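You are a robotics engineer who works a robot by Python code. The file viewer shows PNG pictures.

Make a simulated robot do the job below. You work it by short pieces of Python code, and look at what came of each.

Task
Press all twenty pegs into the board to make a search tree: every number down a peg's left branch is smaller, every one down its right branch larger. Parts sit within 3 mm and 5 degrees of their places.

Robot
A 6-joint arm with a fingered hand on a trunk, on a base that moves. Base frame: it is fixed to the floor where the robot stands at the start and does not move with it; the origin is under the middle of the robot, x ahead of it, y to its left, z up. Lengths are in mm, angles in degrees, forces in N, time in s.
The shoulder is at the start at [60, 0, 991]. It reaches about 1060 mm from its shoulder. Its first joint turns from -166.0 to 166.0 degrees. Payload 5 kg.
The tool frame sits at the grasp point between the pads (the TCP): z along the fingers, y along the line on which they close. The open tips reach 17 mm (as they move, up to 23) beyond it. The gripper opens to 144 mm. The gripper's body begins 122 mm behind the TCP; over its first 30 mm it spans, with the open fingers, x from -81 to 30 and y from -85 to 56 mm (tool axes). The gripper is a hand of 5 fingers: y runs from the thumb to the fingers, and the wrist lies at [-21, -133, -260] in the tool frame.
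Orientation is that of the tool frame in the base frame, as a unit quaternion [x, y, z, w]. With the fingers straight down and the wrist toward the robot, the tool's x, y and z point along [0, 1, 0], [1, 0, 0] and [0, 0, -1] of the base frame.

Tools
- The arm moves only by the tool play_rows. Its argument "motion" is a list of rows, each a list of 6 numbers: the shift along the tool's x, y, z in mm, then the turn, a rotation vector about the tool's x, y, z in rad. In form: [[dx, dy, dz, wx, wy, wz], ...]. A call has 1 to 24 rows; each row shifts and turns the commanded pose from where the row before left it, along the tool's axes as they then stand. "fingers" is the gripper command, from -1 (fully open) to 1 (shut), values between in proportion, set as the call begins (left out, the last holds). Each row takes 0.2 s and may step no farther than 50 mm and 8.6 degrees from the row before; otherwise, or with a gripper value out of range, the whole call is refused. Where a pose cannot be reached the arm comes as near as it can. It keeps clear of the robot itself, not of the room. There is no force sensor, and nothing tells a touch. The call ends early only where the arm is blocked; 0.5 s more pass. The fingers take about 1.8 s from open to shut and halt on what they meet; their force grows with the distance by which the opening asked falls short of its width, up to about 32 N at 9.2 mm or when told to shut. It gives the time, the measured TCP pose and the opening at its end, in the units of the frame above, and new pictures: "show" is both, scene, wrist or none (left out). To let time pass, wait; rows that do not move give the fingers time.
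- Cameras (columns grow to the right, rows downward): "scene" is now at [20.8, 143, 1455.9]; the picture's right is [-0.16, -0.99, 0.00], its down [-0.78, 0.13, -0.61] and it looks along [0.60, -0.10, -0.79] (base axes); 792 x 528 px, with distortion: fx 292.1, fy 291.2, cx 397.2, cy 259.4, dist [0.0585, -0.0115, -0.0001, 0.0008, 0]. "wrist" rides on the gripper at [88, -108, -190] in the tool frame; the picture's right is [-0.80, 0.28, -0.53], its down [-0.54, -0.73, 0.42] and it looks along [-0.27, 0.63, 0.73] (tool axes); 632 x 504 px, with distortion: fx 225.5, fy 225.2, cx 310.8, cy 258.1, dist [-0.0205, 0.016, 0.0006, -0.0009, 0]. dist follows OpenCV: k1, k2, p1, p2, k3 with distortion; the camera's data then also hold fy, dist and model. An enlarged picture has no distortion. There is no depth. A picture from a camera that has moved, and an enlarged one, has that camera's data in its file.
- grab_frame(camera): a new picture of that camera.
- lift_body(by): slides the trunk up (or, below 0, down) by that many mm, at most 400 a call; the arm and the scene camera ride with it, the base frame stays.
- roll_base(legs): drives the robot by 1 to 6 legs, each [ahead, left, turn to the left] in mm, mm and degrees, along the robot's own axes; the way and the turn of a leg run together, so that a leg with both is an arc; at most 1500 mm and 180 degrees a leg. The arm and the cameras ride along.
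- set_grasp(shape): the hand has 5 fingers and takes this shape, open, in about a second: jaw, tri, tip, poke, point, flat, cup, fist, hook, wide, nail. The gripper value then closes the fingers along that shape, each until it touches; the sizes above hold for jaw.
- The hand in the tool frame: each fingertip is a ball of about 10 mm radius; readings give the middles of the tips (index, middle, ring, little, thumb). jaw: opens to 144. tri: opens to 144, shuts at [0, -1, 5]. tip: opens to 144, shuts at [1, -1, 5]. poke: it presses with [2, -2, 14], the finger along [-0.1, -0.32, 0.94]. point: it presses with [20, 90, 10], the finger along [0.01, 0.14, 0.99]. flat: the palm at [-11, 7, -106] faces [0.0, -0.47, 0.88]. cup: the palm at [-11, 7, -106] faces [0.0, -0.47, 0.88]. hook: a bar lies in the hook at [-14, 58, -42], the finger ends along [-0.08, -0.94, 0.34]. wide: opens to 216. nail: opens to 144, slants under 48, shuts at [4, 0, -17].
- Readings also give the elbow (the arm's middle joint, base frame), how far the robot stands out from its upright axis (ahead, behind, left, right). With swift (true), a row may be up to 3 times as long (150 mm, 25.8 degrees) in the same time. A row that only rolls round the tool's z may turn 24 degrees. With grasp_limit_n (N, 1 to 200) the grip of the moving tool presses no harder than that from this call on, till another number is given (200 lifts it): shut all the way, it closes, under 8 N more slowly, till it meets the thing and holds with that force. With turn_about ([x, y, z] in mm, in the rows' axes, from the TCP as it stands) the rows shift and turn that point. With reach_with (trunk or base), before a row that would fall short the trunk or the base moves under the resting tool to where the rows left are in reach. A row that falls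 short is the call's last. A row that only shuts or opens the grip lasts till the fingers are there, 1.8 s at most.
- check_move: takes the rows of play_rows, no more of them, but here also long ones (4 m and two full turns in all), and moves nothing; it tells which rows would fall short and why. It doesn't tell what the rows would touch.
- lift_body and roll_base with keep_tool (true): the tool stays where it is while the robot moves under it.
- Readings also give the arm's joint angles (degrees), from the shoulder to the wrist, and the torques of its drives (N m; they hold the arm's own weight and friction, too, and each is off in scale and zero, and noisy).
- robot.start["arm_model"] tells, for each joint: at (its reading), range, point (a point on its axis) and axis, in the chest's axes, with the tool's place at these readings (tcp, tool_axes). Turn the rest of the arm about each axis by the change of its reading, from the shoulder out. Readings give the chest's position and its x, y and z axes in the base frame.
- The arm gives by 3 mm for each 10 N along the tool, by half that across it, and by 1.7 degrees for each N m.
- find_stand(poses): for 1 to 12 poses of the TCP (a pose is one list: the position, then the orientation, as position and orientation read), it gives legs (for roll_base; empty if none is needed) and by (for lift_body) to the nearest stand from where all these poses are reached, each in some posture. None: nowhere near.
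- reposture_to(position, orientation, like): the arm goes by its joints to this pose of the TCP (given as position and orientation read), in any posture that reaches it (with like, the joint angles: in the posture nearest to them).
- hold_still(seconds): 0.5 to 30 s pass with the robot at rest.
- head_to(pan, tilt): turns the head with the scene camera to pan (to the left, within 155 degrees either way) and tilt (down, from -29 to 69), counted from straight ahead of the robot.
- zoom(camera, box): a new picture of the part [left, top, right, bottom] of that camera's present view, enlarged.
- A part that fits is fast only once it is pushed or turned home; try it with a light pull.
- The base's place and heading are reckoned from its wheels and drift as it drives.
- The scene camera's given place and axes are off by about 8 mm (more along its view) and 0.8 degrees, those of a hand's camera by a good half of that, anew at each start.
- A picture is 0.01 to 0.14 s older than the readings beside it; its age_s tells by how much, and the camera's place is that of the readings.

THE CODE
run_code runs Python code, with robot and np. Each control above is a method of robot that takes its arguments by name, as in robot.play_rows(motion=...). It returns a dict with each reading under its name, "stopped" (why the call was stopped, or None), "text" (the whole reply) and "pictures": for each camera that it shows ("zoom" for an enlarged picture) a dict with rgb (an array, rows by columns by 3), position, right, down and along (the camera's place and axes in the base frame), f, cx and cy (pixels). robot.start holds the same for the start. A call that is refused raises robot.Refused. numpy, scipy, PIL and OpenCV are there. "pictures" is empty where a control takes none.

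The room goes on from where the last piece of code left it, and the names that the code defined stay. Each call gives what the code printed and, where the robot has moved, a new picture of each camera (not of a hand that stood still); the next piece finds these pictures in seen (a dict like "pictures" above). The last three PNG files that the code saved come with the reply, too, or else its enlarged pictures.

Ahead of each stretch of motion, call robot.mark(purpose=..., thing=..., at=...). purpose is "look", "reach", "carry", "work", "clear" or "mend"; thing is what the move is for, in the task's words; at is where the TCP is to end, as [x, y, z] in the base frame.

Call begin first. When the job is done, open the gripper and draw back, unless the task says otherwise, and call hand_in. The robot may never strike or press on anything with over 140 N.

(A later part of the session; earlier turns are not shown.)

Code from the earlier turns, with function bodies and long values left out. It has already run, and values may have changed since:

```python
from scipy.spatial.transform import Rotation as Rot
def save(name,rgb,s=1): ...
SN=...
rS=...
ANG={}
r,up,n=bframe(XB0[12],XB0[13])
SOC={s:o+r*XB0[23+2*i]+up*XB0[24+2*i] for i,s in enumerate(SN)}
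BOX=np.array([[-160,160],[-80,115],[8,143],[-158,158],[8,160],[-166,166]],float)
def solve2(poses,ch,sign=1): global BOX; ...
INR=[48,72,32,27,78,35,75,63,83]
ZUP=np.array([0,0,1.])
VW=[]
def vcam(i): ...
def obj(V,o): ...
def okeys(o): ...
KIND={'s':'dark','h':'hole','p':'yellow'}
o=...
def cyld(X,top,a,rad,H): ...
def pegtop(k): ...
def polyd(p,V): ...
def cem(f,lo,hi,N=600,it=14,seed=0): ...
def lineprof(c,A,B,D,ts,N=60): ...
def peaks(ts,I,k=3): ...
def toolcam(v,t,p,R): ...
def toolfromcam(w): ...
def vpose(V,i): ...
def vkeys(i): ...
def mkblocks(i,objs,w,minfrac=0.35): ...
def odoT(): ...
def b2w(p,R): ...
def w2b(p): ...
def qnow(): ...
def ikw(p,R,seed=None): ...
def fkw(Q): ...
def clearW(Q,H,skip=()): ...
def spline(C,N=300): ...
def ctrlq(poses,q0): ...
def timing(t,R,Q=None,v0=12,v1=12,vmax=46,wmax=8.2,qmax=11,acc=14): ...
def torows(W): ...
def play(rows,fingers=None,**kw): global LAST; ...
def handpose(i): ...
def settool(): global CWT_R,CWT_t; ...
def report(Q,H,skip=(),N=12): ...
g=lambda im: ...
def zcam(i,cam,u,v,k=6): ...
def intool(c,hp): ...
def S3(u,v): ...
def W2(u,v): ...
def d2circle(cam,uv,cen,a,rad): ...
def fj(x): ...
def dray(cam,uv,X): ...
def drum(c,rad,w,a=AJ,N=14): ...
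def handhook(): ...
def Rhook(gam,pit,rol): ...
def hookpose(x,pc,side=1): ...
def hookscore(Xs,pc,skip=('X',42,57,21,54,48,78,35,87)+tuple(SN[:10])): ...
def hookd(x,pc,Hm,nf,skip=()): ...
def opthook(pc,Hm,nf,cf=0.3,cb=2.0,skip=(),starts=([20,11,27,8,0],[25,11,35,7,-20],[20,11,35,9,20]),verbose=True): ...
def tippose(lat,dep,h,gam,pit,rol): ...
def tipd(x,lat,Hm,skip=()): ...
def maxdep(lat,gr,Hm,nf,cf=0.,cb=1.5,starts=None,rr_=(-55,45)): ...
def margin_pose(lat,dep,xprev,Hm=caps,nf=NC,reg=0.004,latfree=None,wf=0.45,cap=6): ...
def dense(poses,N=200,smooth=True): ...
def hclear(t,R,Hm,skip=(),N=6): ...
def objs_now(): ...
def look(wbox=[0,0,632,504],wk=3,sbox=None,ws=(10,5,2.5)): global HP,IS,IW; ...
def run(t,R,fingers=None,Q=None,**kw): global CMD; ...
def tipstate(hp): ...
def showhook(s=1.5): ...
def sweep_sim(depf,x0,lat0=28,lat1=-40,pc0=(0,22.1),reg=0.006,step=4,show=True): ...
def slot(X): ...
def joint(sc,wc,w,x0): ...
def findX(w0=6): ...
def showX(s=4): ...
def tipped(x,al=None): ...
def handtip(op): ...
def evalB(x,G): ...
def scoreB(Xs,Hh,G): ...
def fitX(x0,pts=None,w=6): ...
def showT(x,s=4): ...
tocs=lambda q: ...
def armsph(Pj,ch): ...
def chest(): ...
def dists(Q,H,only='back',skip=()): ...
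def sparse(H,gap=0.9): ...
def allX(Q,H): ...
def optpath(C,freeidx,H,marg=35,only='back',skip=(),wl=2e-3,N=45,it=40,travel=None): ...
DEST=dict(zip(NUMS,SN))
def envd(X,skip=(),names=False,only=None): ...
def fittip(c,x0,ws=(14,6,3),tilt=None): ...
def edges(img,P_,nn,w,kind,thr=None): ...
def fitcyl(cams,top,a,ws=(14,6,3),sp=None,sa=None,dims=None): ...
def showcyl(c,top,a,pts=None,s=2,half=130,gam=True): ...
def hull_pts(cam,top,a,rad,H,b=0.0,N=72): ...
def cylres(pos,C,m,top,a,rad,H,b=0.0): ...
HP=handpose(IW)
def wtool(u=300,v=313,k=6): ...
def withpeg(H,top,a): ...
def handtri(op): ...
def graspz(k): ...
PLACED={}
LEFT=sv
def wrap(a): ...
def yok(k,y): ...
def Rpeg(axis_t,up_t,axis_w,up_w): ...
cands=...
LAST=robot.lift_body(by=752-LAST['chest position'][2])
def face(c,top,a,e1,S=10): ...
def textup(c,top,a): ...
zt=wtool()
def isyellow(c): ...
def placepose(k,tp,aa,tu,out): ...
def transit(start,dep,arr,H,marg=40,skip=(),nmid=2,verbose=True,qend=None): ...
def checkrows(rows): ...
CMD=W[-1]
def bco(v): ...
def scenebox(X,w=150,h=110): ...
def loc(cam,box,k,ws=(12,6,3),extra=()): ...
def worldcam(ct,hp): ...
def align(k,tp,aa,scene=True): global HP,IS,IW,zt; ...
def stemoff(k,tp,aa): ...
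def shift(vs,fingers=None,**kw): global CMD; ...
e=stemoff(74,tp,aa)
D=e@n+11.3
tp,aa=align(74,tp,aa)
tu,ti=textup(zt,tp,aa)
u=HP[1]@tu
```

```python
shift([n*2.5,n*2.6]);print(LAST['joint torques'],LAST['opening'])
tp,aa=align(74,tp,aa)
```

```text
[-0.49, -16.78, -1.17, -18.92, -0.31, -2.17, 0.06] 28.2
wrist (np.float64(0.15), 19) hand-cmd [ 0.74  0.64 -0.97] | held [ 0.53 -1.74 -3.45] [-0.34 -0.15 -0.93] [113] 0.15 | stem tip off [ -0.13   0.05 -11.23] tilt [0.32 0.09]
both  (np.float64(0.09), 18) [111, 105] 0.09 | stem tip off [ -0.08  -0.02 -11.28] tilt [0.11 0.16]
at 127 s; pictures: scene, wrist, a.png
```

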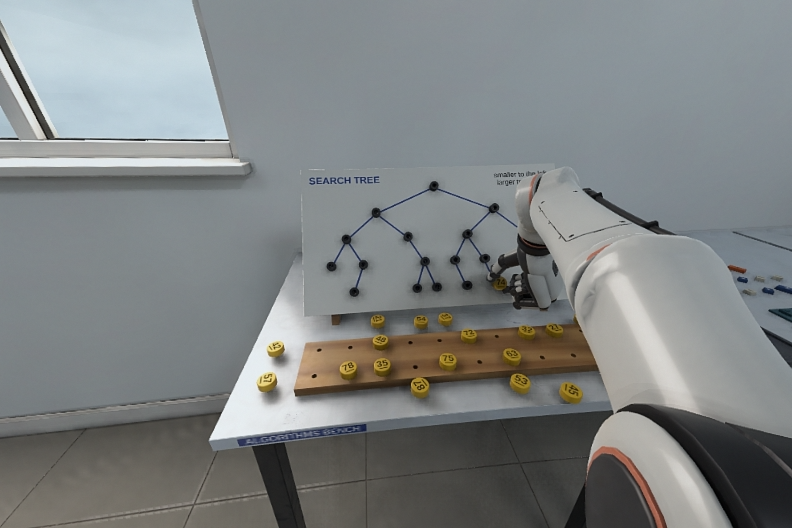

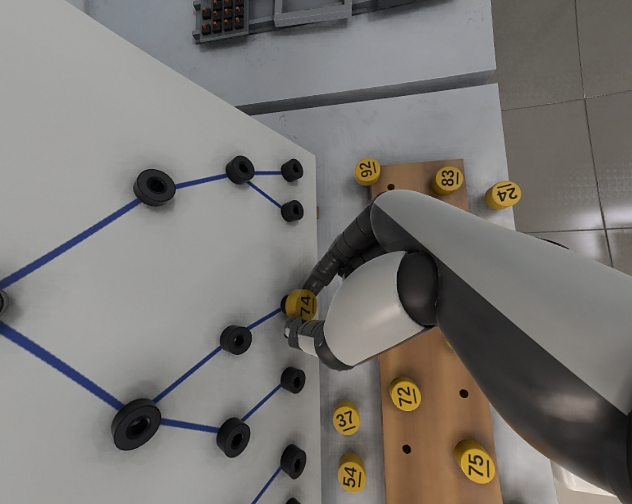

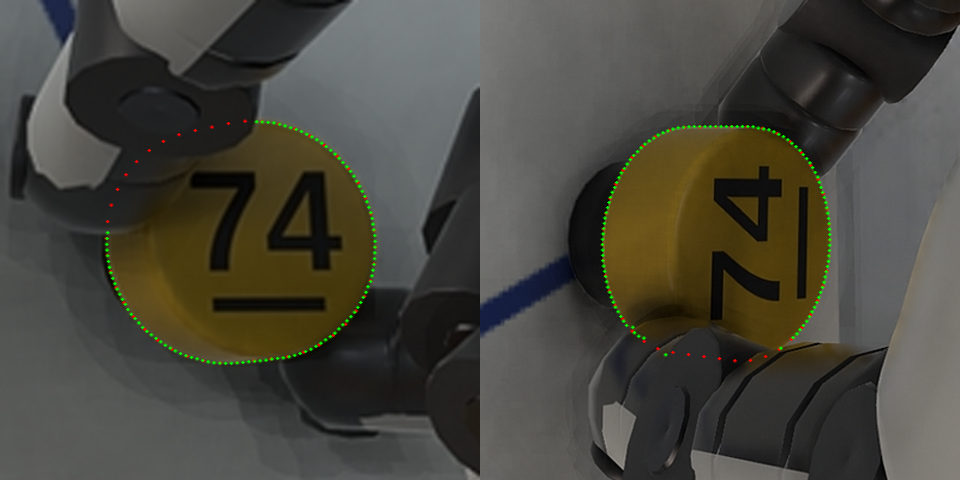

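```python
import inspect, time
print(LAST['text'])
print('o',o,'r',r,'up',up,'n',n)
for k in sorted([x for x in LEFT if x!='X']):print(k,pegtop(k).round(1),DEST[k],SOC[DEST[k]].round(1),bco(SOC[DEST[k]]-o).round(1),ANG.get(k))
print(LEFT,PLACED)
print(CMD[0],HP[0],tp,aa)
print(cands[:10],len(cands))
print(BOX)
```

```text
time_s: 126.6
position: [516.3, -128.6, 885.7]
orientation: [0.893, -0.215, 0.309, -0.247]
opening: 28.2
shape: tip
fingertips: [[-0.4, 22.6, 4.9], [-12.9, -2.8, -83.8], [-35.4, -6.2, -93.5], [-51.9, -7.7, -99.9], [1.2, -23.6, 4.5]]
joint angles: [23.2, -6.9, 0.0, 99.3, -24.7, 72.3, 86.1]
joint torques: [-0.49, -16.78, -1.17, -18.92, -0.31, -2.17, 0.06]
elbow: [-21.7, 58.0, 1107.1]
joints allow a turn about the tool's z of: [160.0, -50.0]
trunk travel left (down, up): [-161.0, 429.0]
robot x, y, heading: [-79.6, 49.3, 2.0]
stands out: [618.0, 319.0, 319.0, 319.0]
chest position: [-78.8, 54.1, 753.2]
chest axes: [[0.9995, 0.0326, -0.0003], [-0.0326, 0.9995, -0.0001], [0.0003, 0.0001, 1.0]]
head pan, tilt: [-10.0, 27.0]
o [ 654.62  -26.78 1090.31] r [-0.07 -1.    0.  ] up [ 0.57 -0.04  0.82] n [-0.82  0.06  0.57]
21 [483.6 145.8 827.4] LLL [564.1 242.3 933.5] [-261.8 -191.4    0. ] -88.44565596014758
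24 [ 247.7 -259.   827.4] LL [597.9 202.3 985.8] [-224.4 -127.6    0. ] 97.20186650913574
27 [ 379.6 -226.9  833.4] LLRL [523.9 194.2 881.3] [-210.9 -255.1   -0. ] 6.266503685921872
32 [ 384.1 -164.3  833.4] LLR [558.7 167.7 933.5] [-187.  -191.4   -0. ] -31.825458006791614
35 [341.4 153.6 833.4] L [ 629.   125.1 1038.1] [-149.6  -63.8   -0. ] 4.214823461432927
37 [462.9 -11.  827.4] LR [587.   53.1 985.8] [ -74.8 -127.6    0. ] -72.81152749507481
42 [436.2 361.1 827.4] LRRL [513.1  45.1 881.3] [ -61.4 -255.2    0. ] -59.809880407230004
45 [ 238.1 -156.9  827.4] LRR [547.8  18.5 933.5] [ -37.5 -191.4    0. ] -132.23979821336044
48 [407.  148.8 833.4] LRRR [509.6  -2.6 881.3] [ -13.6 -255.2    0. ] -33.73513474465999
53 [268.9 -83.1 827.4] root [ 654.6  -26.8 1090.3] [ 0. -0. -0.] -46.47513407828228
54 [462.9  47.7 827.4] RLL [542.4 -56.  933.5] [  37.3 -191.4    0. ] -12.376649547331192
57 [353.4 360.3 827.4] RLLR [504.2 -77.2 881.3] [  61.2 -255.2   -0. ] -83.98934487712343
63 [323.1 -96.9 833.4] RL [576.2 -96.  985.8] [  74.7 -127.6    0. ] -1.1421040227666337
72 [393.2 -39.1 833.4] RLR [ 537.  -130.6  933.5] [ 112.1 -191.4    0. ] 2.376829650196273
75 [332.3  28.3 833.4] R [ 607.3 -173.2 1038. ] [149.5 -63.8  -0. ] -10.795176171587585
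78 [345.9 216.2 833.4] RR [ 565.3 -245.1  985.8] [ 224.2 -127.6   -0. ] 18.657550190288525
83 [ 309.4 -284.8  833.4] RRRL [ 491.4 -253.2  881.3] [ 237.6 -255.2   -0. ] -10.355063239159454
87 [290.1  93.9 827.4] RRR [ 526.1 -279.7  933.5] [ 261.6 -191.4    0. ] 109.02967758941641
92 [ 404.  -312.3  832.9] RRRR [ 487.9 -300.9  881.3] [ 285.5 -255.2   -0. ] 3.7150197438917214
{72, 75, 78, 83, 21, 87, 24, 27, 92, 32, 35, 37, 42, 45, 48, 53, 54, 57, 63} {}
[ 487.69 -150.25  885.86] [ 488.79 -151.07  885.83] [ 0.53 -1.74 -3.45] [-0.34 -0.15 -0.93]
[(42, np.int64(-75), -15.538944890477666), (42, np.int64(-60), -0.5389448904776657), (42, np.int64(-45), 14.461055109522334), (42, np.int64(-30), 29.461055109522334), (42, np.int64(-15), 44.461055109522334), (57, np.int64(-180), -91.78757418563495), (57, np.int64(-165), -76.78757418563495), (57, np.int64(-150), -61.78757418563495), (57, np.int64(-135), -46.78757418563495), (57, np.int64(-120), -31.787574185634952)] 156
[[-160.  160.]
 [ -80.  115.]
 [   8.  143.]
 [-158.  158.]
 [   8.  160.]
 [-166.  166.]]
at 127 s; pictures: none, as the robot has not moved
```

```python
TIPS=np.array([[12.4,24.4,5.],[-12.6,24.4,5.5],[0,-24.4,3.5]])
AA0=np.cross(TIPS[0]-TIPS[2],TIPS[1]-TIPS[2]);AA0/=-np.linalg.norm(AA0)*np.sign(AA0[2])
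CEN0=np.array([0,1.6,4.45])
print(AA0)
def gdepth(k):return 3.0 if (k in INR or k==92) else 4.5
def tp0(k):return CEN0+AA0*gdepth(k)
def hdir(a):a=np.radians(a);return np.array([np.cos(a),np.sin(a),0])
def pickpose(k,yaw,dz=0,top=None,ax=None):
    R=Rpeg(AA0,np.array([0,1.,0]),ZUP if ax is None else ax,hdir(yaw));top=pegtop(k) if top is None else top
    return top-R@tp0(k)+ZUP*dz,R
def tu0(k,yaw):return pickpose(k,yaw)[1].T@hdir(ANG[k])
def wrap(a):return (a+180)%360-180
OPT={}
t0=time.time()
for k in sorted(LEFT):
    L=[]
    for yaw in range(-180,180,5):
        dl=wrap(yaw-ANG[k])
        if abs(dl)>125:continue
        pp=pickpose(k,yaw);H=handtri(40);cl=1e9
        X=np.concatenate([H[:,:3]@pp[1].T+pp[0]+ZUP*dz for dz in(0,15,40)]);d=envd(X,(k,'rack','table'))-np.tile(H[:,3],3);cl=d.min()
        if cl<0:continue
        q1,s1=ikw(*pp)
        if s1<=0:continue
        pl=placepose(k,tp0(k),AA0,tu0(k,yaw),0);q2,s2=ikw(*pl)
        if s2<=0:continue
        L.append((yaw,dl,cl,q1,s1,q2,s2,pp,pl))
    OPT[k]=L
    print(k,[(l[0],round(l[2]),round(l[4]),round(l[6])) for l in L][::2],round(time.time()-t0))
```

```text
[-0.02  0.04 -1.  ]
21 [(-105, 2, 55, 109)] 1
24 [(-180, 7, 50, 79), (-170, 12, 69, 90), (-160, 18, 84, 98), (-150, 25, 97, 98), (-140, 31, 107, 92), (-20, 5, 99, 71), (-10, 3, 112, 79), (0, 3, 124, 88), (10, 5, 128, 96), (20, 10, 127, 103), (30, 15, 123, 109), (40, 21, 117, 114), (50, 26, 109, 116), (80, 36, 68, 94), (90, 36, 46, 80)] 4
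27 [(-115, 7, 103, 104), (-105, 4, 110, 108), (-95, 3, 115, 112), (-85, 3, 119, 116), (-75, 6, 119, 120), (-65, 10, 108, 123), (-55, 15, 95, 125), (-45, 21, 86, 125), (-35, 27, 83, 123), (-25, 33, 87, 119), (-15, 38, 97, 110), (-5, 32, 109, 97), (5, 27, 122, 83), (15, 22, 121, 68), (50, 7, 105, 39)] 7
32 [(-155, 16, 40, 93), (-145, 12, 62, 98), (-135, 8, 79, 103), (-125, 6, 92, 108), (-115, 5, 102, 113), (-105, 7, 110, 118), (-95, 7, 117, 120), (-85, 4, 121, 121), (-75, 3, 124, 119), (-65, 4, 115, 112), (-55, 6, 100, 101), (-45, 10, 89, 87), (-35, 15, 82, 72), (-25, 20, 81, 57), (20, 31, 126, 50), (30, 26, 124, 61), (40, 20, 120, 72), (50, 14, 115, 81), (60, 9, 108, 90), (70, 5, 99, 99)] 11
35 [(-120, 9, 49, 51), (-110, 5, 68, 63), (-100, 3, 84, 74), (-90, 3, 97, 84), (-80, 4, 108, 93), (-70, 7, 118, 101), (-60, 12, 124, 106), (-50, 13, 128, 107), (-40, 10, 125, 103), (-30, 8, 112, 93), (-20, 9, 98, 80), (-10, 11, 86, 65), (0, 8, 76, 48), (10, 5, 72, 33), (35, 9, 87, 31), (45, 8, 99, 45), (55, 6, 111, 59), (65, 5, 121, 73), (75, 7, 127, 85), (85, 7, 127, 93), (95, 4, 123, 95), (105, 3, 117, 91), (115, 4, 109, 82)] 13
37 [(-110, 3, 82, 84)] 13
42 [] 22
45 [(-180, 48, 47, 90), (-170, 42, 65, 77), (-160, 36, 80, 64), (-150, 30, 94, 51), (-110, 17, 129, 62), (-100, 18, 125, 76), (-90, 21, 114, 88), (-80, 25, 101, 98), (-70, 31, 88, 106), (110, 23, 49, 108)] 29
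48 [(-115, 23, 50, 115), (-105, 28, 69, 109), (-95, 34, 85, 100), (-85, 39, 97, 89), (-75, 35, 107, 76)] 37
53 [(-165, 2, 52, 42), (-155, 8, 69, 60), (-145, 14, 83, 73), (-135, 21, 97, 84), (-125, 23, 108, 91), (-115, 21, 118, 92), (-105, 18, 126, 86), (-95, 17, 128, 73), (-85, 16, 121, 59), (-75, 10, 109, 42), (-65, 5, 96, 26), (-20, 0, 65, 61), (35, 4, 117, 79), (45, 9, 122, 65), (55, 15, 122, 46)] 40
54 [(-110, 1, 73, 112), (-100, 3, 87, 106), (-90, 3, 98, 99)] 41
57 [(-80, 45, 60, 73), (-70, 40, 77, 87), (15, 19, 95, 118), (25, 20, 85, 116), (35, 22, 81, 113), (165, 23, 45, 110)] 50
63 [(-125, 15, 100, 95), (-115, 20, 111, 100), (-105, 26, 119, 104), (-95, 31, 125, 104), (-85, 28, 128, 96), (-75, 23, 123, 86), (-65, 17, 109, 74), (-55, 12, 96, 61), (-45, 7, 84, 48), (-35, 3, 75, 35), (5, 2, 96, 64), (15, 6, 108, 79), (25, 11, 119, 92), (35, 17, 126, 103), (45, 22, 127, 112), (55, 27, 125, 116), (65, 28, 119, 116)] 55
72 [(-120, 27, 86, 108), (-110, 29, 98, 107), (-100, 32, 108, 100), (-90, 37, 116, 91), (-80, 38, 122, 82), (-70, 33, 126, 71), (-60, 30, 125, 59), (-50, 28, 111, 47), (-15, 20, 77, 48), (-5, 18, 80, 62), (5, 19, 89, 78), (15, 20, 101, 92), (25, 19, 115, 105), (35, 17, 126, 115), (45, 16, 128, 120), (120, 34, 48, 99)] 60
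75 [(-135, 51, 60, 74), (-125, 46, 77, 84), (-115, 40, 91, 91), (-105, 35, 104, 93), (-95, 30, 114, 86), (-85, 25, 122, 73), (-75, 22, 128, 57), (-65, 19, 127, 41), (-55, 19, 117, 25), (-35, 22, 90, 23), (-25, 26, 79, 39), (-15, 29, 71, 56), (-5, 33, 69, 72), (5, 38, 73, 85), (15, 43, 83, 97), (25, 48, 94, 104), (35, 44, 106, 107), (45, 39, 117, 104), (55, 34, 124, 98), (65, 29, 126, 89)] 64
78 [(-105, 7, 58, 92), (-95, 7, 75, 97), (-85, 4, 90, 91), (-75, 3, 102, 78), (-65, 4, 112, 63), (-55, 6, 120, 47), (-45, 10, 125, 30), (-35, 15, 128, 17), (-15, 26, 107, 33), (-5, 31, 93, 50), (5, 37, 82, 67), (15, 34, 75, 82), (25, 29, 75, 96), (35, 23, 81, 107), (45, 17, 92, 114), (55, 12, 104, 117), (65, 7, 117, 115), (75, 4, 126, 110), (125, 15, 105, 63)] 68
83 [(-135, 24, 97, 93), (-125, 29, 106, 80), (-115, 33, 113, 67), (-105, 37, 118, 54), (-95, 39, 121, 41), (-85, 33, 120, 29), (-50, 15, 82, 52), (-40, 11, 83, 68), (-30, 9, 90, 84), (-20, 8, 102, 98), (-10, 10, 115, 111), (0, 13, 125, 116), (10, 17, 123, 120)] 72
87 [(-135, 14, 52, 71), (-15, 19, 71, 100), (-5, 24, 64, 90), (5, 24, 61, 76), (15, 21, 66, 60), (25, 20, 75, 44), (35, 20, 86, 29), (45, 18, 97, 16), (70, 13, 118, 44), (80, 15, 121, 61), (90, 19, 121, 77), (100, 19, 117, 92), (135, 14, 82, 124), (145, 17, 68, 124)] 76
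92 [(-120, 18, 88, 89), (-110, 28, 96, 74), (-100, 33, 103, 58), (-90, 29, 107, 42), (-80, 26, 109, 27), (-65, 26, 104, 16), (-45, 26, 91, 45), (-35, 25, 92, 62), (-25, 25, 98, 78), (-15, 24, 107, 94), (-5, 21, 110, 107), (5, 19, 109, 118), (15, 17, 106, 123), (25, 17, 101, 125)] 80
at 127 s; pictures: none, as the robot has not moved
```

```python
print(robot.start['arm_model'])
for yaw in range(-180,180,20):
    pp=pickpose(42,yaw);q1,s1=ikw(*pp);pl=placepose(42,tp0(42),AA0,tu0(42,yaw),0);q2,s2=ikw(*pl)
    print(yaw,round(wrap(yaw-ANG[42])),q1.round(),round(s1),q2.round(),round(s2))
```

```text
{'at': [0.85, -13.83, 0.0, 90.92, -21.43, 77.84, -22.89], 'range': [[-164.0, 164.0], [-84.0, 118.0], [0.0, 0.0], [2.0, 147.0], [-164.0, 164.0], [-164.0, 164.0], [-172.0, 172.0]], 'point': [[59.7, -0.3, -171.4], [59.6, -0.4, 0.3], [34.2, -0.1, 103.3], [12.9, 0.1, 353.1], [132.1, -1.7, 420.6], [403.9, -5.7, 483.0], [446.1, -5.7, 427.2]], 'axis': [[0.0004, 0.0004, -1.0], [0.0148, 0.9999, 0.0004], [0.0, 0.0, 0.0], [0.0148, 0.9999, 0.0004], [0.9745, -0.0145, 0.2238], [0.5701, 0.7978, -0.1961], [0.6021, 0.0003, -0.7984]], 'slides': [False, False, False, False, False, False, False], 'tcp': [537.4, 15.7, 222.9], 'tool_axes': [[0.0, 1.0, 0.0004], [1.0, 0.0, 0.0004], [0.0004, 0.0004, -1.0]]}
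-180 -120 [nan nan nan nan nan nan] 0 [-20.  -9. 108. -70.  86. 146.] 117
-160 -100 [nan nan nan nan nan nan] 0 [-24. -11. 116. -83.  82. 142.] 121
-140 -80 [nan nan nan nan nan nan] 0 [-25. -14. 124. -96.  77. 140.] 122
-120 -60 [nan nan nan nan nan nan] 0 [ -24.  -18.  133. -110.   70.  138.] 113
-100 -40 [nan nan nan nan nan nan] 0 [ -19.  -22.  140. -126.   60.  139.] 91
-80 -20 [-46.  30.  60. -93. 148.  58.] 47 [nan nan nan nan nan nan] 0
-60 0 [-48.  20.  74. -79. 122.  63.] 79 [nan nan nan nan nan nan] 0
-40 20 [-48.  12.  85. -71. 101.  60.] 99 [nan nan nan nan nan nan] 0
-20 40 [-46.   4.  95. -62.  82.  52.] 109 [nan nan nan nan nan nan] 0
0 60 [-42.  -2. 101. -49.  64.  36.] 109 [nan nan nan nan nan nan] 0
20 80 [-35.  -5. 104. -28.  51.   8.] 91 [nan nan nan nan nan nan] 0
40 100 [-29.  -4. 104.  -3.  50. -31.] 90 [nan nan nan nan nan nan] 0
60 120 [-23.  -0.  99.  12.  60. -66.] 108 [nan nan nan nan nan nan] 0
80 140 [-19.   7.  91.  15.  77. -94.] 112 [nan nan nan nan nan nan] 0
100 160 [ -18.   15.   81.   10.   96. -117.] 104 [  5.  -6.  96. -11.  87. 165.] 109
120 180 [ -19.   24.   69.   -0.  116. -140.] 88 [ -2.  -5.  95. -27.  89. 159.] 106
140 -160 [nan nan nan nan nan nan] 0 [ -9.  -6.  96. -42.  90. 154.] 107
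160 -140 [nan nan nan nan nan nan] 0 [-15.  -7. 101. -56.  88. 149.] 111
at 127 s; pictures: none, as the robot has not moved
```

```python
CAND=[]
for k in sorted(LEFT):
    for yaw in range(-180,180,5):
        dl=wrap(yaw-ANG[k])
        if abs(dl)>150:continue
        pp=pickpose(k,yaw);H=handtri(40)
        X=np.concatenate([H[:,:3]@pp[1].T+pp[0]+ZUP*dz for dz in(0,15,40)]);cl=(envd(X,(k,'rack','table')+((37,) if k==54 else ()))-np.tile(H[:,3],3)).min()
        if cl<1:continue
        CAND.append(dict(k=k,yaw=yaw,dl=dl,cl=cl,pp=pp,pl=placepose(k,tp0(k),AA0,tu0(k,yaw),0),pre=placepose(k,tp0(k),AA0,tu0(k,yaw),50)))
print(len(CAND))
c0,Rc=chest()
def evalstand(d):
    c=c0+np.array(d);out=[]
    for key in('pp','pl','pre'):
        out.append(solve2([(Rc.T@(x[key][0]-c),Rc.T@x[key][1]) for x in CAND],np.zeros(3),1))
    return out
ES={}
for d in [(0,0,0),(0,0,-60),(0,0,-120),(0,0,60),(0,0,140),(-40,0,0),(-40,0,-60)]:
    ES[d]=E=evalstand(d);s=np.minimum(np.minimum(E[0][1],E[1][1]),E[2][1]);ks=np.array([x['k'] for x in CAND]);dl=np.array([x['dl'] for x in CAND])
    print(d,{k:(int(s[(ks==k)].max()),int((s[ks==k]>45).sum())) for k in sorted(LEFT)})
```

```text
939
(0, 0, 0) {21: (55, 1), 24: (114, 37), 27: (118, 31), 32: (119, 38), 35: (107, 39), 37: (81, 2), 42: (0, 0), 45: (98, 22), 48: (113, 13), 53: (92, 22), 54: (97, 8), 57: (104, 16), 63: (116, 35), 72: (116, 32), 75: (106, 33), 78: (114, 31), 83: (117, 27), 87: (98, 30), 92: (110, 25)}
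(0, 0, -60) {21: (0, 0), 24: (106, 23), 27: (115, 34), 32: (115, 35), 35: (101, 35), 37: (70, 2), 42: (101, 11), 45: (97, 19), 48: (99, 23), 53: (85, 14), 54: (91, 8), 57: (101, 20), 63: (111, 34), 72: (119, 29), 75: (99, 31), 78: (110, 27), 83: (117, 27), 87: (92, 22), 92: (103, 27)}
(0, 0, -120) {21: (0, 0), 24: (94, 14), 27: (110, 30), 32: (109, 31), 35: (94, 29), 37: (45, 1), 42: (103, 15), 45: (98, 18), 48: (111, 23), 53: (77, 10), 54: (85, 5), 57: (100, 18), 63: (105, 31), 72: (113, 30), 75: (89, 24), 78: (102, 27), 83: (109, 27), 87: (80, 20), 92: (93, 25)}
(0, 0, 60) {21: (74, 1), 24: (119, 43), 27: (121, 24), 32: (123, 37), 35: (111, 47), 37: (86, 2), 42: (39, 0), 45: (106, 22), 48: (115, 16), 53: (97, 22), 54: (98, 8), 57: (114, 22), 63: (110, 33), 72: (107, 32), 75: (111, 35), 78: (97, 35), 83: (109, 27), 87: (105, 35), 92: (112, 24)}
(0, 0, 140) {21: (90, 1), 24: (123, 33), 27: (121, 15), 32: (126, 24), 35: (115, 37), 37: (90, 2), 42: (110, 16), 45: (114, 19), 48: (115, 26), 53: (101, 18), 54: (99, 8), 57: (111, 26), 63: (107, 22), 72: (121, 26), 75: (100, 23), 78: (109, 32), 83: (121, 26), 87: (110, 27), 92: (103, 21)}
(-40, 0, 0) {21: (41, 0), 24: (111, 29), 27: (114, 31), 32: (116, 38), 35: (101, 37), 37: (75, 2), 42: (35, 0), 45: (98, 19), 48: (103, 15), 53: (86, 17), 54: (92, 8), 57: (101, 12), 63: (110, 36), 72: (115, 31), 75: (99, 32), 78: (109, 29), 83: (119, 25), 87: (92, 30), 92: (104, 25)}
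(-40, 0, -60) {21: (0, 0), 24: (102, 20), 27: (110, 34), 32: (110, 34), 35: (95, 31), 37: (59, 2), 42: (104, 11), 45: (101, 16), 48: (106, 21), 53: (79, 12), 54: (86, 7), 57: (98, 17), 63: (104, 35), 72: (114, 30), 75: (91, 27), 78: (103, 27), 83: (113, 26), 87: (85, 21), 92: (96, 26)}
at 127 s; pictures: none, as the robot has not moved
```

```python
ks=np.array([x['k'] for x in CAND])
def movecost(pa,qa,pb,qb):
    dp=np.linalg.norm(pa[0]-pb[0]);dw=np.degrees(np.linalg.norm(Rot.from_matrix(pa[1].T@pb[1]).as_rotvec()))
    return max(dp/46,dw/8.2,np.abs(qa-qb).max()/11)
for dz in (100,140,180,220):
    d=(0,0,dz)
    if d not in ES:ES[d]=evalstand(d)
    E=ES[d];s=np.minimum(np.minimum(E[0][1],E[1][1]),E[2][1]);tot=0;print('dz',dz)
    for k in sorted(LEFT):
        idx=np.where((ks==k)&(s>55))[0]
        if not len(idx):print('  ',k,'none');continue
        cs=[movecost(CAND[i]['pp'],E[0][0][i],CAND[i]['pl'],E[1][0][i])+max(0,12-CAND[i]['cl'])*.3+max(0,85-s[i])*.05 for i in idx];i=idx[np.argmin(cs)];tot+=min(cs)
        if dz in(140,180):print('  ',k,CAND[i]['yaw'],round(CAND[i]['dl']),round(CAND[i]['cl']),E[0][0][i].round(),E[1][0][i].round(),round(s[i]),round(min(cs),1))
    print(tot)
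```

```text
dz 100
   42 none
182.25293880109686
dz 140
   21 -105 -17 2 [-24.  27.  84. -69. 118.  92.] [ -38.    5.  132. -143.   80.  134.] 90 15.0
   24 95 -2 33 [ 55.  21.  92. -25. 126. 162.] [ -26.   -3.  131. -155.   61.  134.] 88 13.6
   27 -60 -66 12 [ 26.  -8. 126. -49.  40.  50.] [ -43.    9.  125. -110.   90.  156.] 75 10.2
   32 -150 -118 14 [ 13.  21.  92. -67. 121.  98.] [-32.   8. 102. -73.  87. 161.] 95 8.4
   35 -50 -54 13 [-36. -13. 131. -66.  79.  82.] [ -27.    2.  112. -113.   72.  134.] 113 7.6
   37 -110 -37 3 [ -8.  19.  96. -67. 106.  92.] [ -16.   -7.  133. -137.   60.  149.] 91 13.2
   42 15 75 21 [-37.   1. 118. -40.  32.  36.] [ 24.  -7. 136.  78.  65. 159.] 63 12.2
   45 105 -123 21 [ 46.  10. 107. -23. 121. 163.] [-15.  -2. 112. -66.  71. 157.] 115 16.4
   48 -145 -111 9 [-19.  25.  85. -62. 137. 112.] [-15.  -6. 128. -78.  64. 166.] 76 8.9
   53 -110 -64 19 [ -1. -12. 131. -66.  96.  93.] [  -8.   -1.  106. -100.   53.  132.] 89 10.1
   54 -105 -93 15 [-15.  19.  96. -67. 107.  92.] [ -8.  -7. 127. -91.  58. 157.] 97 6.8
   57 -10 74 26 [-52.  -3. 122. -62.  60.  72.] [ 41.   2. 127.  62.  81. 154.] 110 11.5
   63 -130 -129 12 [  4.   4. 114. -65. 108.  98.] [  2.  -0. 102. -54.  68. 140.] 108 6.7
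   72 -145 -147 17 [ -1.  18.  95. -64. 124. 104.] [ 11.  -2. 107. -38.  64. 141.] 96 6.7
   75 -110 -99 38 [-16.  -0. 118. -64. 107.  99.] [  8.  -1. 103. -68.  51. 130.] 87 8.5
   78 165 146 36 [-15.  19.  94. -25. 126. 162.] [ 38.  22.  68.  -3. 103. 135.] 82 11.7
   83 -160 -150 13 [ 30.  20.  92. -67. 117.  95.] [ 29.   0. 111. -25.  51. 126.] 96 6.7
   87 -180 71 36 [ -7.   9. 109. -40. 127. 140.] [ 55.  23.  93.  46. 100. 160.] 109 14.8
   92 -140 -144 15 [ 25.  29.  80. -70. 110.  84.] [ 33.   3. 110. -25.  46. 120.] 88 6.8
195.8576228380746
dz 180
   21 -105 -17 2 [-24.  29.  87. -65. 112.  98.] [ -38.   10.  133. -147.   84.  138.] 95 15.0
   24 -125 138 41 [ 27.   1. 124. -65.  81.  94.] [  -9.    5.   96.   10.   61. -166.] 107 23.7
   27 -60 -66 12 [ 26.  -5. 129. -55.  35.  59.] [ -43.   14.  126. -112.   89.  162.] 66 10.6
   32 -145 -113 12 [ 13.  21.  97. -63. 111. 102.] [-33.  10. 106. -77.  83. 166.] 105 8.5
   35 -50 -54 13 [-36. -10. 134. -66.  73.  89.] [ -27.    5.  115. -116.   72.  140.] 114 7.6
   37 -110 -37 3 [ -8.  21.  98. -65. 101.  97.] [ -16.   -3.  135. -143.   65.  155.] 93 13.2
   42 55 115 41 [-24.   7. 118.  35.  32. -74.] [ 18.  -3. 126.  46.  59. 157.] 62 22.2
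   45 105 -123 21 [ 46.  12. 110. -19. 113. 166.] [-15.   0. 116. -67.  67. 164.] 113 16.4
   48 35 69 17 [  0. -10. 135.  37.  35. -80.] [ 31.   1. 137.  79.  74. 149.] 64 21.9
   53 -110 -64 19 [ -1.  -9. 134. -64.  89. 100.] [  -8.    0.  110. -105.   53.  140.] 89 10.1
   54 -105 -93 15 [-15.  21.  98. -65. 102.  98.] [ -8.  -4. 130. -96.  56. 166.] 94 6.8
   57 -5 79 25 [-51.  -2. 127. -64.  50.  77.] [ 40.   6. 127.  61.  80. 147.] 95 11.5
   63 -130 -129 12 [  4.   6. 117. -62. 101. 104.] [  2.   1. 106. -55.  62. 145.] 106 6.7
   72 -145 -147 17 [ -1.  21.  98. -60. 117. 109.] [ 11.  -1. 111. -37.  58. 145.] 103 6.7
   75 -115 -104 40 [-15.   4. 119. -61. 103. 107.] [  9.   1. 105. -68.  50. 136.] 87 8.5
   78 165 146 36 [-15.  21.  97. -21. 119. 165.] [ 38.  21.  74.   0.  97. 135.] 89 11.5
   83 -160 -150 13 [ 30.  22.  95. -64. 110. 101.] [ 29.   3. 115. -25.  45. 130.] 87 6.7
   87 -180 71 36 [ -7.  12. 111. -35. 118. 145.] [ 55.  25.  95.  47.  98. 156.] 117 14.8
   92 -145 -149 15 [ 26.  32.  80. -68. 109.  90.] [ 34.   6. 111. -21.  44. 122.] 86 6.8
229.18260114215403
dz 220
   54 none
235.95400227674023
at 127 s; pictures: none, as the robot has not moved
```

```python
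for dz in (30,0,-15,-30,-60):
    d=(0,0,dz)
    if d not in ES:ES[d]=evalstand(d)
    E=ES[d];s=np.minimum(np.minimum(E[0][1],E[1][1]),E[2][1]);tot=0;print('dz',dz)
    for k in sorted(LEFT):
        idx=np.where((ks==k)&(s>35))[0]
        if not len(idx):print('  ',k,'none');continue
        cs=[movecost(CAND[i]['pp'],E[0][0][i],CAND[i]['pl'],E[1][0][i])+max(0,12-CAND[i]['cl'])*.3+max(0,85-s[i])*.05 for i in idx];i=idx[np.argmin(cs)];tot+=min(cs)
        if dz in(0,-60) or k in(21,42):print('  ',k,CAND[i]['yaw'],round(CAND[i]['dl']),round(CAND[i]['cl']),E[0][0][i].round(),E[1][0][i].round(),round(s[i]),round(min(cs),1))
    print(tot)
```

```text
dz 30
   21 -105 -17 2 [-24.  24.  73. -83. 138.  72.] [ -38.   -6.  125. -132.   70.  120.] 66 16.0
   42 none
183.177089804157
dz 0
   21 -105 -17 2 [-24.  24.  68. -90. 145.  64.] [ -38.   -8.  123. -129.   68.  116.] 55 16.5
   24 80 -17 36 [ 58.  15.  81. -33. 148. 165.] [ -31.   -9.  116. -125.   57.  114.] 68 14.5
   27 -130 -136 14 [ 18.  12.  83. -79. 124.  67.] [-34.   4.  90. -66. 102. 157.] 88 9.7
   32 55 87 12 [  44.    8.   89.    3.  110. -138.] [   2.  -13.  110.   49.   51. -153.] 86 8.4
   35 -50 -54 13 [-36. -18. 115. -70.  99.  60.] [ -27.   -1.   96. -103.   72.  112.] 107 7.6
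   37 -110 -37 3 [ -8.  15.  81. -81. 129.  68.] [ -16.  -15.  120. -116.   51.  125.] 82 13.3
   42 none
   45 90 -138 17 [ 50.   2.  96. -31. 144. 165.] [-11.  -2.  89. -58.  93. 139.] 82 16.5
   48 -90 -56 37 [-29.   6.  91. -80. 129.  70.] [ -15.  -23.  137. -114.   59.  141.] 91 7.5
   53 -105 -59 18 [ -1. -20. 118. -76. 116.  68.] [ -7.  -2.  89. -86.  54. 105.] 86 10.1
   54 -100 -88 15 [-15.  13.  84. -80. 126.  69.] [ -8. -14. 115. -83.  64. 131.] 87 6.8
   57 15 99 19 [-45. -15. 114. -40.  58.  24.] [ 37.  -4. 105.  34.  91. 165.] 95 12.8
   63 50 51 25 [  44.   -9.  107.    7.  104. -132.] [  36.   -4.  104.   68.   72. -159.] 115 6.7
   72 -115 -117 28 [ -6.   5.  93. -80. 130.  71.] [  5.  -9. 101. -58.  70. 124.] 92 6.7
   75 -95 -84 30 [-18. -11. 109. -78. 122.  70.] [  9.  -4.  91. -66.  53. 107.] 86 8.5
   78 40 21 20 [-11. -27. 122.   6.  60. -55.] [  48.    3.  102.   83.   70. -146.] 86 11.5
   83 5 15 15 [  60.   -4.  102.   15.   80. -100.] [  56.    0.  121.   86.   80. -162.] 116 6.7
   87 -40 -149 12 [-30. -36. 128. -65.  90.  48.] [ 29.   6.  78. -33.  84. 109.] 90 14.8
   92 25 21 17 [  54.   16.   78.   10.   95. -114.] [  60.    8.  111.   77.   87. -165.] 101 6.8
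185.59131899373415
dz -15
   21 -105 -17 2 [-24.  24.  66. -94. 150.  59.] [ -38.   -8.  121. -128.   67.  114.] 49 16.8
   42 none
187.82261181743849
dz -30
   21 -105 -17 2 [-24.  24.  64. -98. 155.  54.] [ -38.   -9.  120. -126.   67.  112.] 41 17.2
   42 -5 55 20 [-43.  -1.  96. -53.  72.  37.] [  23.  -22.  130.   79.   58. -165.] 93 18.4
207.47064077939802
dz -60
   21 none
   24 -30 -127 10 [ 59. -24. 112.   2.  68. -54.] [-32.  26.  40. -91. 134. 112.] 36 18.1
   27 -60 -66 12 [ 26. -12. 102. -44.  70.  20.] [ -43.   -5.  110. -107.   96.  124.] 111 9.7
   32 50 82 14 [  44.    6.   83.    1.  114. -132.] [   2.  -14.  104.   46.   52. -143.] 85 8.4
   35 -50 -54 13 [-36. -18. 107. -74. 108.  50.] [-27.  -1.  87. -99.  74. 102.] 102 7.6
   37 -110 -37 3 [ -8.  16.  72. -92. 142.  54.] [ -16.  -16.  112. -106.   49.  113.] 62 14.3
   42 -70 -10 49 [-47.  27.  56. -98. 149.  45.] [  -5.  -31.  141. -152.   32.  146.] 36 13.1
   45 -65 67 34 [ 24. -37. 121. -50.  80.  21.] [  25.  -13.  108.   58.   68. -157.] 86 16.4
   48 -80 -46 38 [-30.   3.  86. -85. 131.  57.] [ -12.  -28.  134. -113.   51.  130.] 83 7.6
   53 -110 -64 19 [ -1. -17. 107. -84. 130.  58.] [ -8.   2.  75. -79.  63.  93.] 86 10.1
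   54 -95 -83 12 [-16.  11.  77. -86. 132.  56.] [ -8. -16. 109. -82.  66. 120.] 77 7.2
   57 25 109 20 [-41. -16. 106. -30.  62.   3.] [ 35.  -3.  93.  22.  99. 166.] 96 14.8
   63 50 51 25 [  44.   -9.   99.    2.  113. -131.] [  36.   -4.   95.   63.   73. -149.] 111 6.7
   72 -95 -97 34 [ -7.  -3.  93. -80. 122.  56.] [  4. -13. 102. -67.  64. 116.] 100 6.7
   75 -95 -84 30 [-18. -10. 100. -86. 133.  58.] [  9.  -2.  80. -62.  60.  96.] 88 8.5
   78 35 16 23 [-13. -27. 113.  -3.  67. -45.] [  47.    0.   97.   82.   64. -133.] 90 11.5
   83 5 15 15 [ 60.  -4.  94.  10.  89. -97.] [  56.   -3.  116.   84.   77. -152.] 118 6.7
   87 105 -4 17 [  14.   -9.  100.  -16.  136. -166.] [  50.   -5.  111.   97.   55. -129.] 93 14.8
   92 25 21 17 [  54.   17.   68.    6.  104. -112.] [  60.    5.  107.   76.   85. -156.] 90 6.8
189.12284198054851
at 127 s; pictures: none, as the robot has not moved
```

```python
KS=sorted(LEFT);Hh=handtri(42)
for x in CAND:
    X=np.concatenate([Hh[:,:3]@x['pp'][1].T+x['pp'][0]+ZUP*dz for dz in(0,15,40)]);rad=np.tile(Hh[:,3],3)
    x['c_src']=np.array([1e3 if j==x['k'] else (cyld(X,pegtop(j),ZUP,16,25)-rad).min() for j in KS])
    x['c_pickplaced']=np.array([1e3 if j==x['k'] else (cyld(X,SOC[DEST[j]]+14*n,n,16,14)-rad).min() for j in KS])
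    X=np.concatenate([Hh[:,:3]@x['pl'][1].T+x['pl'][0]+n*dz for dz in(0,15,40)])
    x['c_pl']=np.array([1e3 if j==x['k'] else (cyld(X,SOC[DEST[j]]+14*n,n,16,14)-rad).min() for j in KS])
    x['c_plsrc']=np.array([1e3 if j==x['k'] else (cyld(X,pegtop(j),ZUP,16,25)-rad).min() for j in KS])
    x['c_74']=(cyld(X,SOC['RLRR']+14*n,n,16,14)-rad).min()
ES[(0,0,-90)]=evalstand((0,0,-90))
def prep(dz):
    E=ES[(0,0,dz)];s=np.minimum(np.minimum(E[0][1],E[1][1]),E[2][1]);ok=s>45
    Qp,Ql=np.nan_to_num(E[0][0]),np.nan_to_num(E[1][0])
    lim=lambda Q:np.maximum(0,np.abs(Q[:,5])-158)*.15+np.maximum(0,Q[:,2]-136)*.3+np.maximum(0,Q[:,4]-148)*.2+np.maximum(0,np.abs(Q[:,3])-148)*.2
    own=np.array([movecost(x['pp'],Qp[i],x['pl'],Ql[i])+max(0,85-s[i])*.06+max(0,12-x['c_74'])*.5+max(0,abs(x['dl'])-70)*.02 for i,x in enumerate(CAND)])+lim(Qp)+lim(Ql)+(~ok)*1e3
    return Qp,Ql,own
PR={dz:prep(dz) for dz in(0,-60,-90)}
PP=np.array([x['pp'][0] for x in CAND]);PL=np.array([x['pl'][0] for x in CAND])
qp_=Rot.from_matrix([x['pp'][1] for x in CAND]).as_quat();ql_=Rot.from_matrix([x['pl'][1] for x in CAND]).as_quat()
DP=np.linalg.norm(PL[:,None]-PP[None],axis=2)/46;DW=np.degrees(2*np.arccos(np.clip(np.abs(ql_@qp_.T),0,1)))/8.2
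def trans(a,b):
    DQ=np.abs(PR[a][1][:,None]-PR[b][0][None]).max(2)/11;M=np.maximum(np.maximum(DP,DW),DQ);return M*.8+.2*(DP+DW+DQ)/2
TR={(a,b):trans(a,b) for a,b in[(0,0),(0,-60),(-60,-60),(0,-90),(-90,-90)]}
IDX={k:np.where(ks==k)[0] for k in KS}
Cs,Cpp,Cpl,Cps=[np.array([x[key] for x in CAND]) for key in('c_src','c_pickplaced','c_pl','c_plsrc')]
penf=lambda c:np.maximum(0,10-c)*.4+np.maximum(0,4-c)*3
Cs,Cpp,Cpl,Cps=map(penf,(Cs,Cpp,Cpl,Cps));cl0=np.array([x['cl'] for x in CAND])
q0=qnow();first=np.array([movecost(CMD,q0,x['pp'],PR[0][0][i]) for i,x in enumerate(CAND)])
def ordercost(order,sw,low,path=False):
    done=np.zeros(len(KS),bool);prev=None;back=[]
    for j,k in enumerate(order):
        dz=0 if j<sw else low;I=IDX[k];I=I[PR[dz][2][I]<500]
        if not len(I):return 1e5
        c=PR[dz][2][I]+Cs[I][:,~done].sum(1)+Cps[I][:,~done].sum(1)+Cpp[I][:,done].sum(1)+Cpl[I][:,done].sum(1)
        if prev is None:c=c+first[I];back.append((I,None))
        else:
            T=prev[1][:,None]+TR[(prev[2],dz)][np.ix_(prev[0],I)];b=T.argmin(0);c=c+T.min(0);back.append((I,b))
        prev=(I,c,dz);done[KS.index(k)]=True
    extra=(0 if order[0] in INR else 50)+(0 if order[1] in INR else 5)
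    if not path:return c.min()+extra
    i=c.argmin();out=[]
    for I,b in back[::-1]:
        out.append(I[i]);i=b[i] if b is not None else None
    return c.min()+extra,out[::-1]
rng=np.random.default_rng(0);RES=[]
t0=time.time()
for low in(-60,-90):
    od=[72,63,37,54,21]+[k for k in KS if k not in(72,63,37,54,21,42)]+[42];sw=18;c=ordercost(od,sw,low);best=(c,od,sw,low)
    NI=14000
    for it in range(NI):
        T=3*(1-it/NI)+.05;o2=list(od);s2=sw;u=rng.random();a,b=rng.integers(0,19,2)
        if u<.4:o2.insert(b,o2.pop(a))
        elif u<.7:o2[a],o2[b]=o2[b],o2[a]
        elif u<.9:a,b=sorted((a,b));L=rng.integers(1,5);seg=o2[a:a+L];del o2[a:a+L];b=min(b,len(o2));o2[b:b]=seg
        else:s2=int(np.clip(sw+rng.choice([-1,1]),3,18))
        c2=ordercost(o2,s2,low)
        if c2<c or rng.random()<np.exp((c-c2)/T):
            od,sw,c=o2,s2,c2
            if c<best[0]:best=(c,od,sw,low)
    RES.append(best);print(best,round(time.time()-t0))
c,od,sw,low=min(RES);_,pth=ordercost(od,sw,low,True)
for j,i in enumerate(pth):
    x=CAND[i];dz=0 if j<sw else low;print(x['k'],dz,x['yaw'],round(x['dl']),round(x['cl']),PR[dz][0][i].round(),PR[dz][1][i].round(),round(PR[dz][2][i],1))
```

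```text
(np.float64(361.18730118876294), [63, 75, 72, 54, 21, 57, 45, 53, 37, 35, 42, 78, 32, 87, 83, 92, 24, 48, 27], 10, -60) 35
(np.float64(354.5556040439828), [75, 72, 54, 37, 63, 53, 21, 57, 24, 42, 87, 27, 35, 48, 45, 32, 78, 92, 83], 9, -90) 70
75 0 -105 -94 35 [-17.  -7. 105. -80. 130.  73.] [  9.  -1.  85. -62.  62. 106.] 9.0
72 0 -85 -87 39 [ -7.  -7. 105. -71. 103.  63.] [  4. -16. 116. -77.  52. 128.] 7.1
54 0 -95 -83 12 [-16.  11.  86. -78. 121.  68.] [ -8. -15. 117. -86.  62. 131.] 7.0
37 0 -110 -37 3 [ -8.  15.  81. -81. 129.  68.] [ -16.  -15.  120. -116.   51.  125.] 10.7
63 0 -75 -74 23 [  3. -23. 119. -65.  89.  52.] [ -0. -13. 110. -84.  51. 122.] 6.8
53 0 -110 -64 19 [ -1. -18. 116. -77. 119.  70.] [ -8.  -1.  86. -84.  59. 104.] 10.1
21 0 -105 -17 2 [-24.  24.  68. -90. 145.  64.] [ -38.   -8.  123. -129.   68.  116.] 13.7
57 0 15 99 19 [-45. -15. 114. -40.  58.  24.] [ 37.  -4. 105.  34.  91. 165.] 14.5
24 0 80 -17 36 [ 58.  15.  81. -33. 148. 165.] [ -31.   -9.  116. -125.   57.  114.] 15.7
42 -90 -15 45 23 [-45.   3.  83. -61.  90.  36.] [  21.  -26.  127.   82.   50. -151.] 16.9
87 -90 30 -79 20 [ 13. -37. 116.   2.  85. -70.] [ 28. -12. 102. -46.  31.  92.] 17.0
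27 -90 -60 -66 12 [ 26. -12.  97. -44.  74.  17.] [ -43.   -5.  107. -106.   97.  120.] 9.7
35 -90 -60 -64 12 [-37. -13.  98. -81. 122.  49.] [-28.   4.  75. -96.  84.  97.] 7.6
48 -90 -75 -41 35 [-31.   1.  84. -86. 131.  50.] [ -10.  -30.  132. -111.   46.  125.] 8.3
45 -90 -85 47 23 [ 16. -30. 112. -68. 101.  37.] [  23.  -18.  113.   73.   54. -144.] 16.4
32 -90 45 77 17 [  45.    5.   80.    1.  115. -125.] [   2.  -15.  102.   46.   51. -137.] 8.7
78 -90 65 46 7 [ -4. -17. 102.   7.  91. -91.] [  50.   11.   75.   58.   88. -148.] 11.5
92 -90 25 21 17 [  54.   18.   62.    3.  109. -112.] [  60.    3.  104.   75.   84. -151.] 6.9
83 -90 15 25 19 [  61.    1.   84.    6.  102. -109.] [  57.   -1.  108.   74.   83. -154.] 6.7
at 127 s; pictures: none, as the robot has not moved
```

```python
done=[]
for j,i in enumerate(pth):
    x=CAND[i];dn=np.array([k in done for k in KS])
    f=lambda key,m:(round(x[key][m].min(),1),np.array(KS)[m][x[key][m].argmin()]) if m.any() else None
    X=np.concatenate([Hh[:,:3]@x['pp'][1].T+x['pp'][0]+ZUP*dz for dz in(0,15,40)]);d,nm=envd(X,tuple(KS)+('rack','table'),True);d=d-np.tile(Hh[:,3],3)
    print(x['k'],'env',round(d.min(),1),nm[d.argmin()],'src',f('c_src',~dn),'pickplaced',f('c_pickplaced',dn),'pl',f('c_pl',dn),'plsrc',f('c_plsrc',~dn),round(x['c_74']));done.append(x['k'])
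```

```text
75 env 119.1 LLR src (np.float64(34.8), np.int64(87)) pickplaced None pl None plsrc (np.float64(208.3), np.int64(32)) 117
72 env 70.1 board src (np.float64(38.9), np.int64(63)) pickplaced (np.float64(189.6), np.int64(75)) pl (np.float64(88.0), np.int64(75)) plsrc (np.float64(87.7), np.int64(32)) 27
54 env 11.9 board src (np.float64(3.2), np.int64(37)) pickplaced (np.float64(122.4), np.int64(72)) pl (np.float64(12.8), np.int64(72)) plsrc (np.float64(97.6), np.int64(37)) 56
37 env 5.2 board src (np.float64(92.3), np.int64(21)) pickplaced (np.float64(42.1), np.int64(54)) pl (np.float64(68.6), np.int64(54)) plsrc (np.float64(155.2), np.int64(21)) 163
63 env 131.0 board src (np.float64(22.9), np.int64(53)) pickplaced (np.float64(156.5), np.int64(72)) pl (np.float64(28.1), np.int64(54)) plsrc (np.float64(158.7), np.int64(32)) 77
53 env 146.6 LRR src (np.float64(18.6), np.int64(45)) pickplaced (np.float64(134.9), np.int64(54)) pl (np.float64(81.0), np.int64(63)) plsrc (np.float64(303.6), np.int64(48)) 204
21 env 1.4 board src (np.float64(37.4), np.int64(48)) pickplaced (np.float64(76.1), np.int64(37)) pl (np.float64(126.6), np.int64(37)) plsrc (np.float64(112.7), np.int64(78)) 313
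57 env 116.0 board src (np.float64(18.7), np.int64(42)) pickplaced (np.float64(150.2), np.int64(21)) pl (np.float64(30.4), np.int64(54)) plsrc (np.float64(91.5), np.int64(32)) 12
24 env 157.3 board src (np.float64(36.1), np.int64(83)) pickplaced (np.float64(217.6), np.int64(72)) pl (np.float64(12.4), np.int64(21)) plsrc (np.float64(153.3), np.int64(78)) 295
42 env 40.4 board src (np.float64(103.8), np.int64(78)) pickplaced (np.float64(91.1), np.int64(21)) pl (np.float64(65.1), np.int64(37)) plsrc (np.float64(42.4), np.int64(87)) 141
87 env 154.7 board src (np.float64(19.0), np.int64(35)) pickplaced (np.float64(145.2), np.int64(42)) pl (np.float64(82.1), np.int64(72)) plsrc (np.float64(83.3), np.int64(92)) 77
27 env 59.8 board src (np.float64(11.8), np.int64(32)) pickplaced (np.float64(87.0), np.int64(87)) pl (np.float64(52.8), np.int64(21)) plsrc (np.float64(37.5), np.int64(48)) 272
35 env 125.1 board src (np.float64(11.8), np.int64(78)) pickplaced (np.float64(131.5), np.int64(42)) pl (np.float64(36.5), np.int64(24)) plsrc (np.float64(221.5), np.int64(48)) 260
48 env 65.4 board src (np.float64(34.7), np.int64(78)) pickplaced (np.float64(77.1), np.int64(42)) pl (np.float64(9.0), np.int64(42)) plsrc (np.float64(106.6), np.int64(32)) 87
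45 env 210.1 LRRR src (np.float64(85.8), np.int64(83)) pickplaced (np.float64(195.6), np.int64(48)) pl (np.float64(10.9), np.int64(37)) plsrc (np.float64(174.3), np.int64(32)) 121
32 env 49.4 RLRR src (np.float64(77.0), np.int64(83)) pickplaced (np.float64(61.9), np.int64(57)) pl (np.float64(16.9), np.int64(21)) plsrc (np.float64(147.5), np.int64(78)) 256
78 env 97.0 LLRL src (np.float64(390.5), np.int64(83)) pickplaced (np.float64(82.1), np.int64(27)) pl (np.float64(13.6), np.int64(87)) plsrc (np.float64(123.8), np.int64(83)) 125
92 env 16.8 RRRR src (np.float64(46.3), np.int64(83)) pickplaced (np.float64(39.9), np.int64(87)) pl (np.float64(10.1), np.int64(87)) plsrc (np.float64(65.8), np.int64(83)) 103
83 env 108.9 RRRR src (np.float64(1000.0), np.int64(83)) pickplaced (np.float64(94.2), np.int64(92)) pl (np.float64(13.3), np.int64(87)) plsrc (np.float64(1000.0), np.int64(83)) 54
at 127 s; pictures: none, as the robot has not moved
```

```python
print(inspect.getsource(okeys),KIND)
PLAN=[dict(k=CAND[i]['k'],yaw=CAND[i]['yaw'],dz=0 if j<sw else low,qp=PR[0 if j<sw else low][0][i],ql=PR[0 if j<sw else low][1][i]) for j,i in enumerate(pth)]
for d in(50,70,90):
    p=CMD[0]+n*d
    for nm_,H in(('tip46',handtip(46)),('tri144',handtri(144))):
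        X=H[:,:3]@CMD[1].T+p;dd,nm=envd(X,(),True);dd-=H[:,3];print(d,nm_,dd.min().round(1),nm[dd.argmin()],H[dd.argmin()].round())
for yaw in range(-115,-80,5):
    pp=pickpose(37,yaw);H=handtri(38);X=np.concatenate([H[:,:3]@pp[1].T+pp[0]+ZUP*dz for dz in(0,5,10,15,25,40)]);d,nm=envd(X,(37,54,'rack','table'),True);d=d-np.tile(H[:,3],6)
    print(37,yaw,d.min().round(1),nm[d.argmin()],ikw(*placepose(37,tp0(37),AA0,tu0(37,yaw),0)))
```

```text
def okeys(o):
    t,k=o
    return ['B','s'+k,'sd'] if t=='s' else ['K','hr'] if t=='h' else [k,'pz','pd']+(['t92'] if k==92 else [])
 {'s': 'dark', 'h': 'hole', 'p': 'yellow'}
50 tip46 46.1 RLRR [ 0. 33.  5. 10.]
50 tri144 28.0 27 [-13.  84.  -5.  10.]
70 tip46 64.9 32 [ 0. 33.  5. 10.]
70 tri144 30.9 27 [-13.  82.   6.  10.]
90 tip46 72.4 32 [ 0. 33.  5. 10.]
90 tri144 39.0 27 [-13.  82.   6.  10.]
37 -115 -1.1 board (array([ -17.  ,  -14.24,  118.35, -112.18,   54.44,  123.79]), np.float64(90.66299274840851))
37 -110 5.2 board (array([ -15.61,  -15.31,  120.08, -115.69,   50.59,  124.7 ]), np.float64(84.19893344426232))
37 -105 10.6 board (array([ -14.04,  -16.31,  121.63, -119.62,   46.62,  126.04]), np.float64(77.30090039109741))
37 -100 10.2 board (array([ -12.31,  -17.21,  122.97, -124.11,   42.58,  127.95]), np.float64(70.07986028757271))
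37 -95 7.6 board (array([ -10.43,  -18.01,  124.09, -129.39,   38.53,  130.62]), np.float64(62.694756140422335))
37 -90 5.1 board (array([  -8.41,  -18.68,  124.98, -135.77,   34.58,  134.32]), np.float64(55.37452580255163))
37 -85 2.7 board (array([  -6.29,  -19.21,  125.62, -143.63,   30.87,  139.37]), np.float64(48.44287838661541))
at 127 s; pictures: none, as the robot has not moved
```

```python
for x in PLAN:
    if x['k']==37:x['yaw']=-105;x['qp']=ikw(*pickpose(37,-105),x['qp'])[0];x['ql']=ikw(*placepose(37,tp0(37),AA0,tu0(37,-105),0),x['ql'])[0]
_obj0=obj;_okeys0=okeys
def obj(V,o_):
    if o_[0]=='q':
        t,nn,_,_,_=_obj0(V,('s',o_[1]));return t+nn*14.05,nn,*V['pd']
    return _obj0(V,o_)
def okeys(o_):return ['B','s'+o_[1],'pd'] if o_[0]=='q' else _okeys0(o_)
KIND['q']='yellow'
def objs_now():
    return [('s',s_) for s_ in SN if s_ not in PLACED]+[('q',s_) for s_ in PLACED]+[('h',k) for k in rS]+[('p',k) for k in LEFT if k!='X']
gv=lambda op:1-2*op/144
robot.mark(purpose='clear',thing='peg 74',at=w2b(CMD[0]+n*55).round().tolist())
shift([np.zeros(3),n*15,n*25,n*15],gv(46))
PLACED['RLRR']=1
LAST=robot.set_grasp(shape='tri');print(LAST['text'])
IS=loc('scene',scenebox(SOC['RLRR']+up*20,220,150),6,ws=(8,3));cS=vcam(IS)
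t2,a2,i2=fitcyl([cS],SOC['RLRR']+14*n,n,ws=(5,3));print(VW[IS]['fit'],bco(t2-SOC['RLRR']),np.degrees(bco(a2)),i2['n'],i2['sd'])
save('a.png',showcyl(cS,SOC['RLRR']+14*n,n,None,2,130,False))
```

```text
time_s: 129.6
position: [471.1, -129.6, 915.4]
orientation: [0.892, -0.216, 0.31, -0.248]
opening: 139.0
shape: tri
fingertips: [[12.1, 81.0, 5.1], [-13.0, 76.7, 5.9], [-35.1, -9.5, -79.3], [-51.0, -11.8, -87.6], [0.0, -80.0, 3.1]]
joint angles: [25.9, -13.2, 0.0, 101.0, -25.0, 77.6, 81.0]
joint torques: [-0.39, -15.29, -1.22, -17.77, -0.47, -1.59, -0.08]
elbow: [-58.9, 73.2, 1106.3]
trunk travel left (down, up): [-161.0, 429.0]
robot x, y, heading: [-79.7, 49.3, 2.0]
stands out: [583.0, 319.0, 319.0, 319.0]
chest position: [-78.9, 54.1, 753.3]
chest axes: [[0.9995, 0.0325, -0.0003], [-0.0325, 0.9995, 0.0], [0.0003, 0.0, 1.0]]
head pan, tilt: [-10.0, 27.0]
(np.float64(0.09), 22) [-0.16  0.03 14.37] [ 0.22 -0.06 57.3 ] [140] [0.43 0.36 0.28 0.36 0.86]
at 130 s; pictures: scene, wrist, a.png
```

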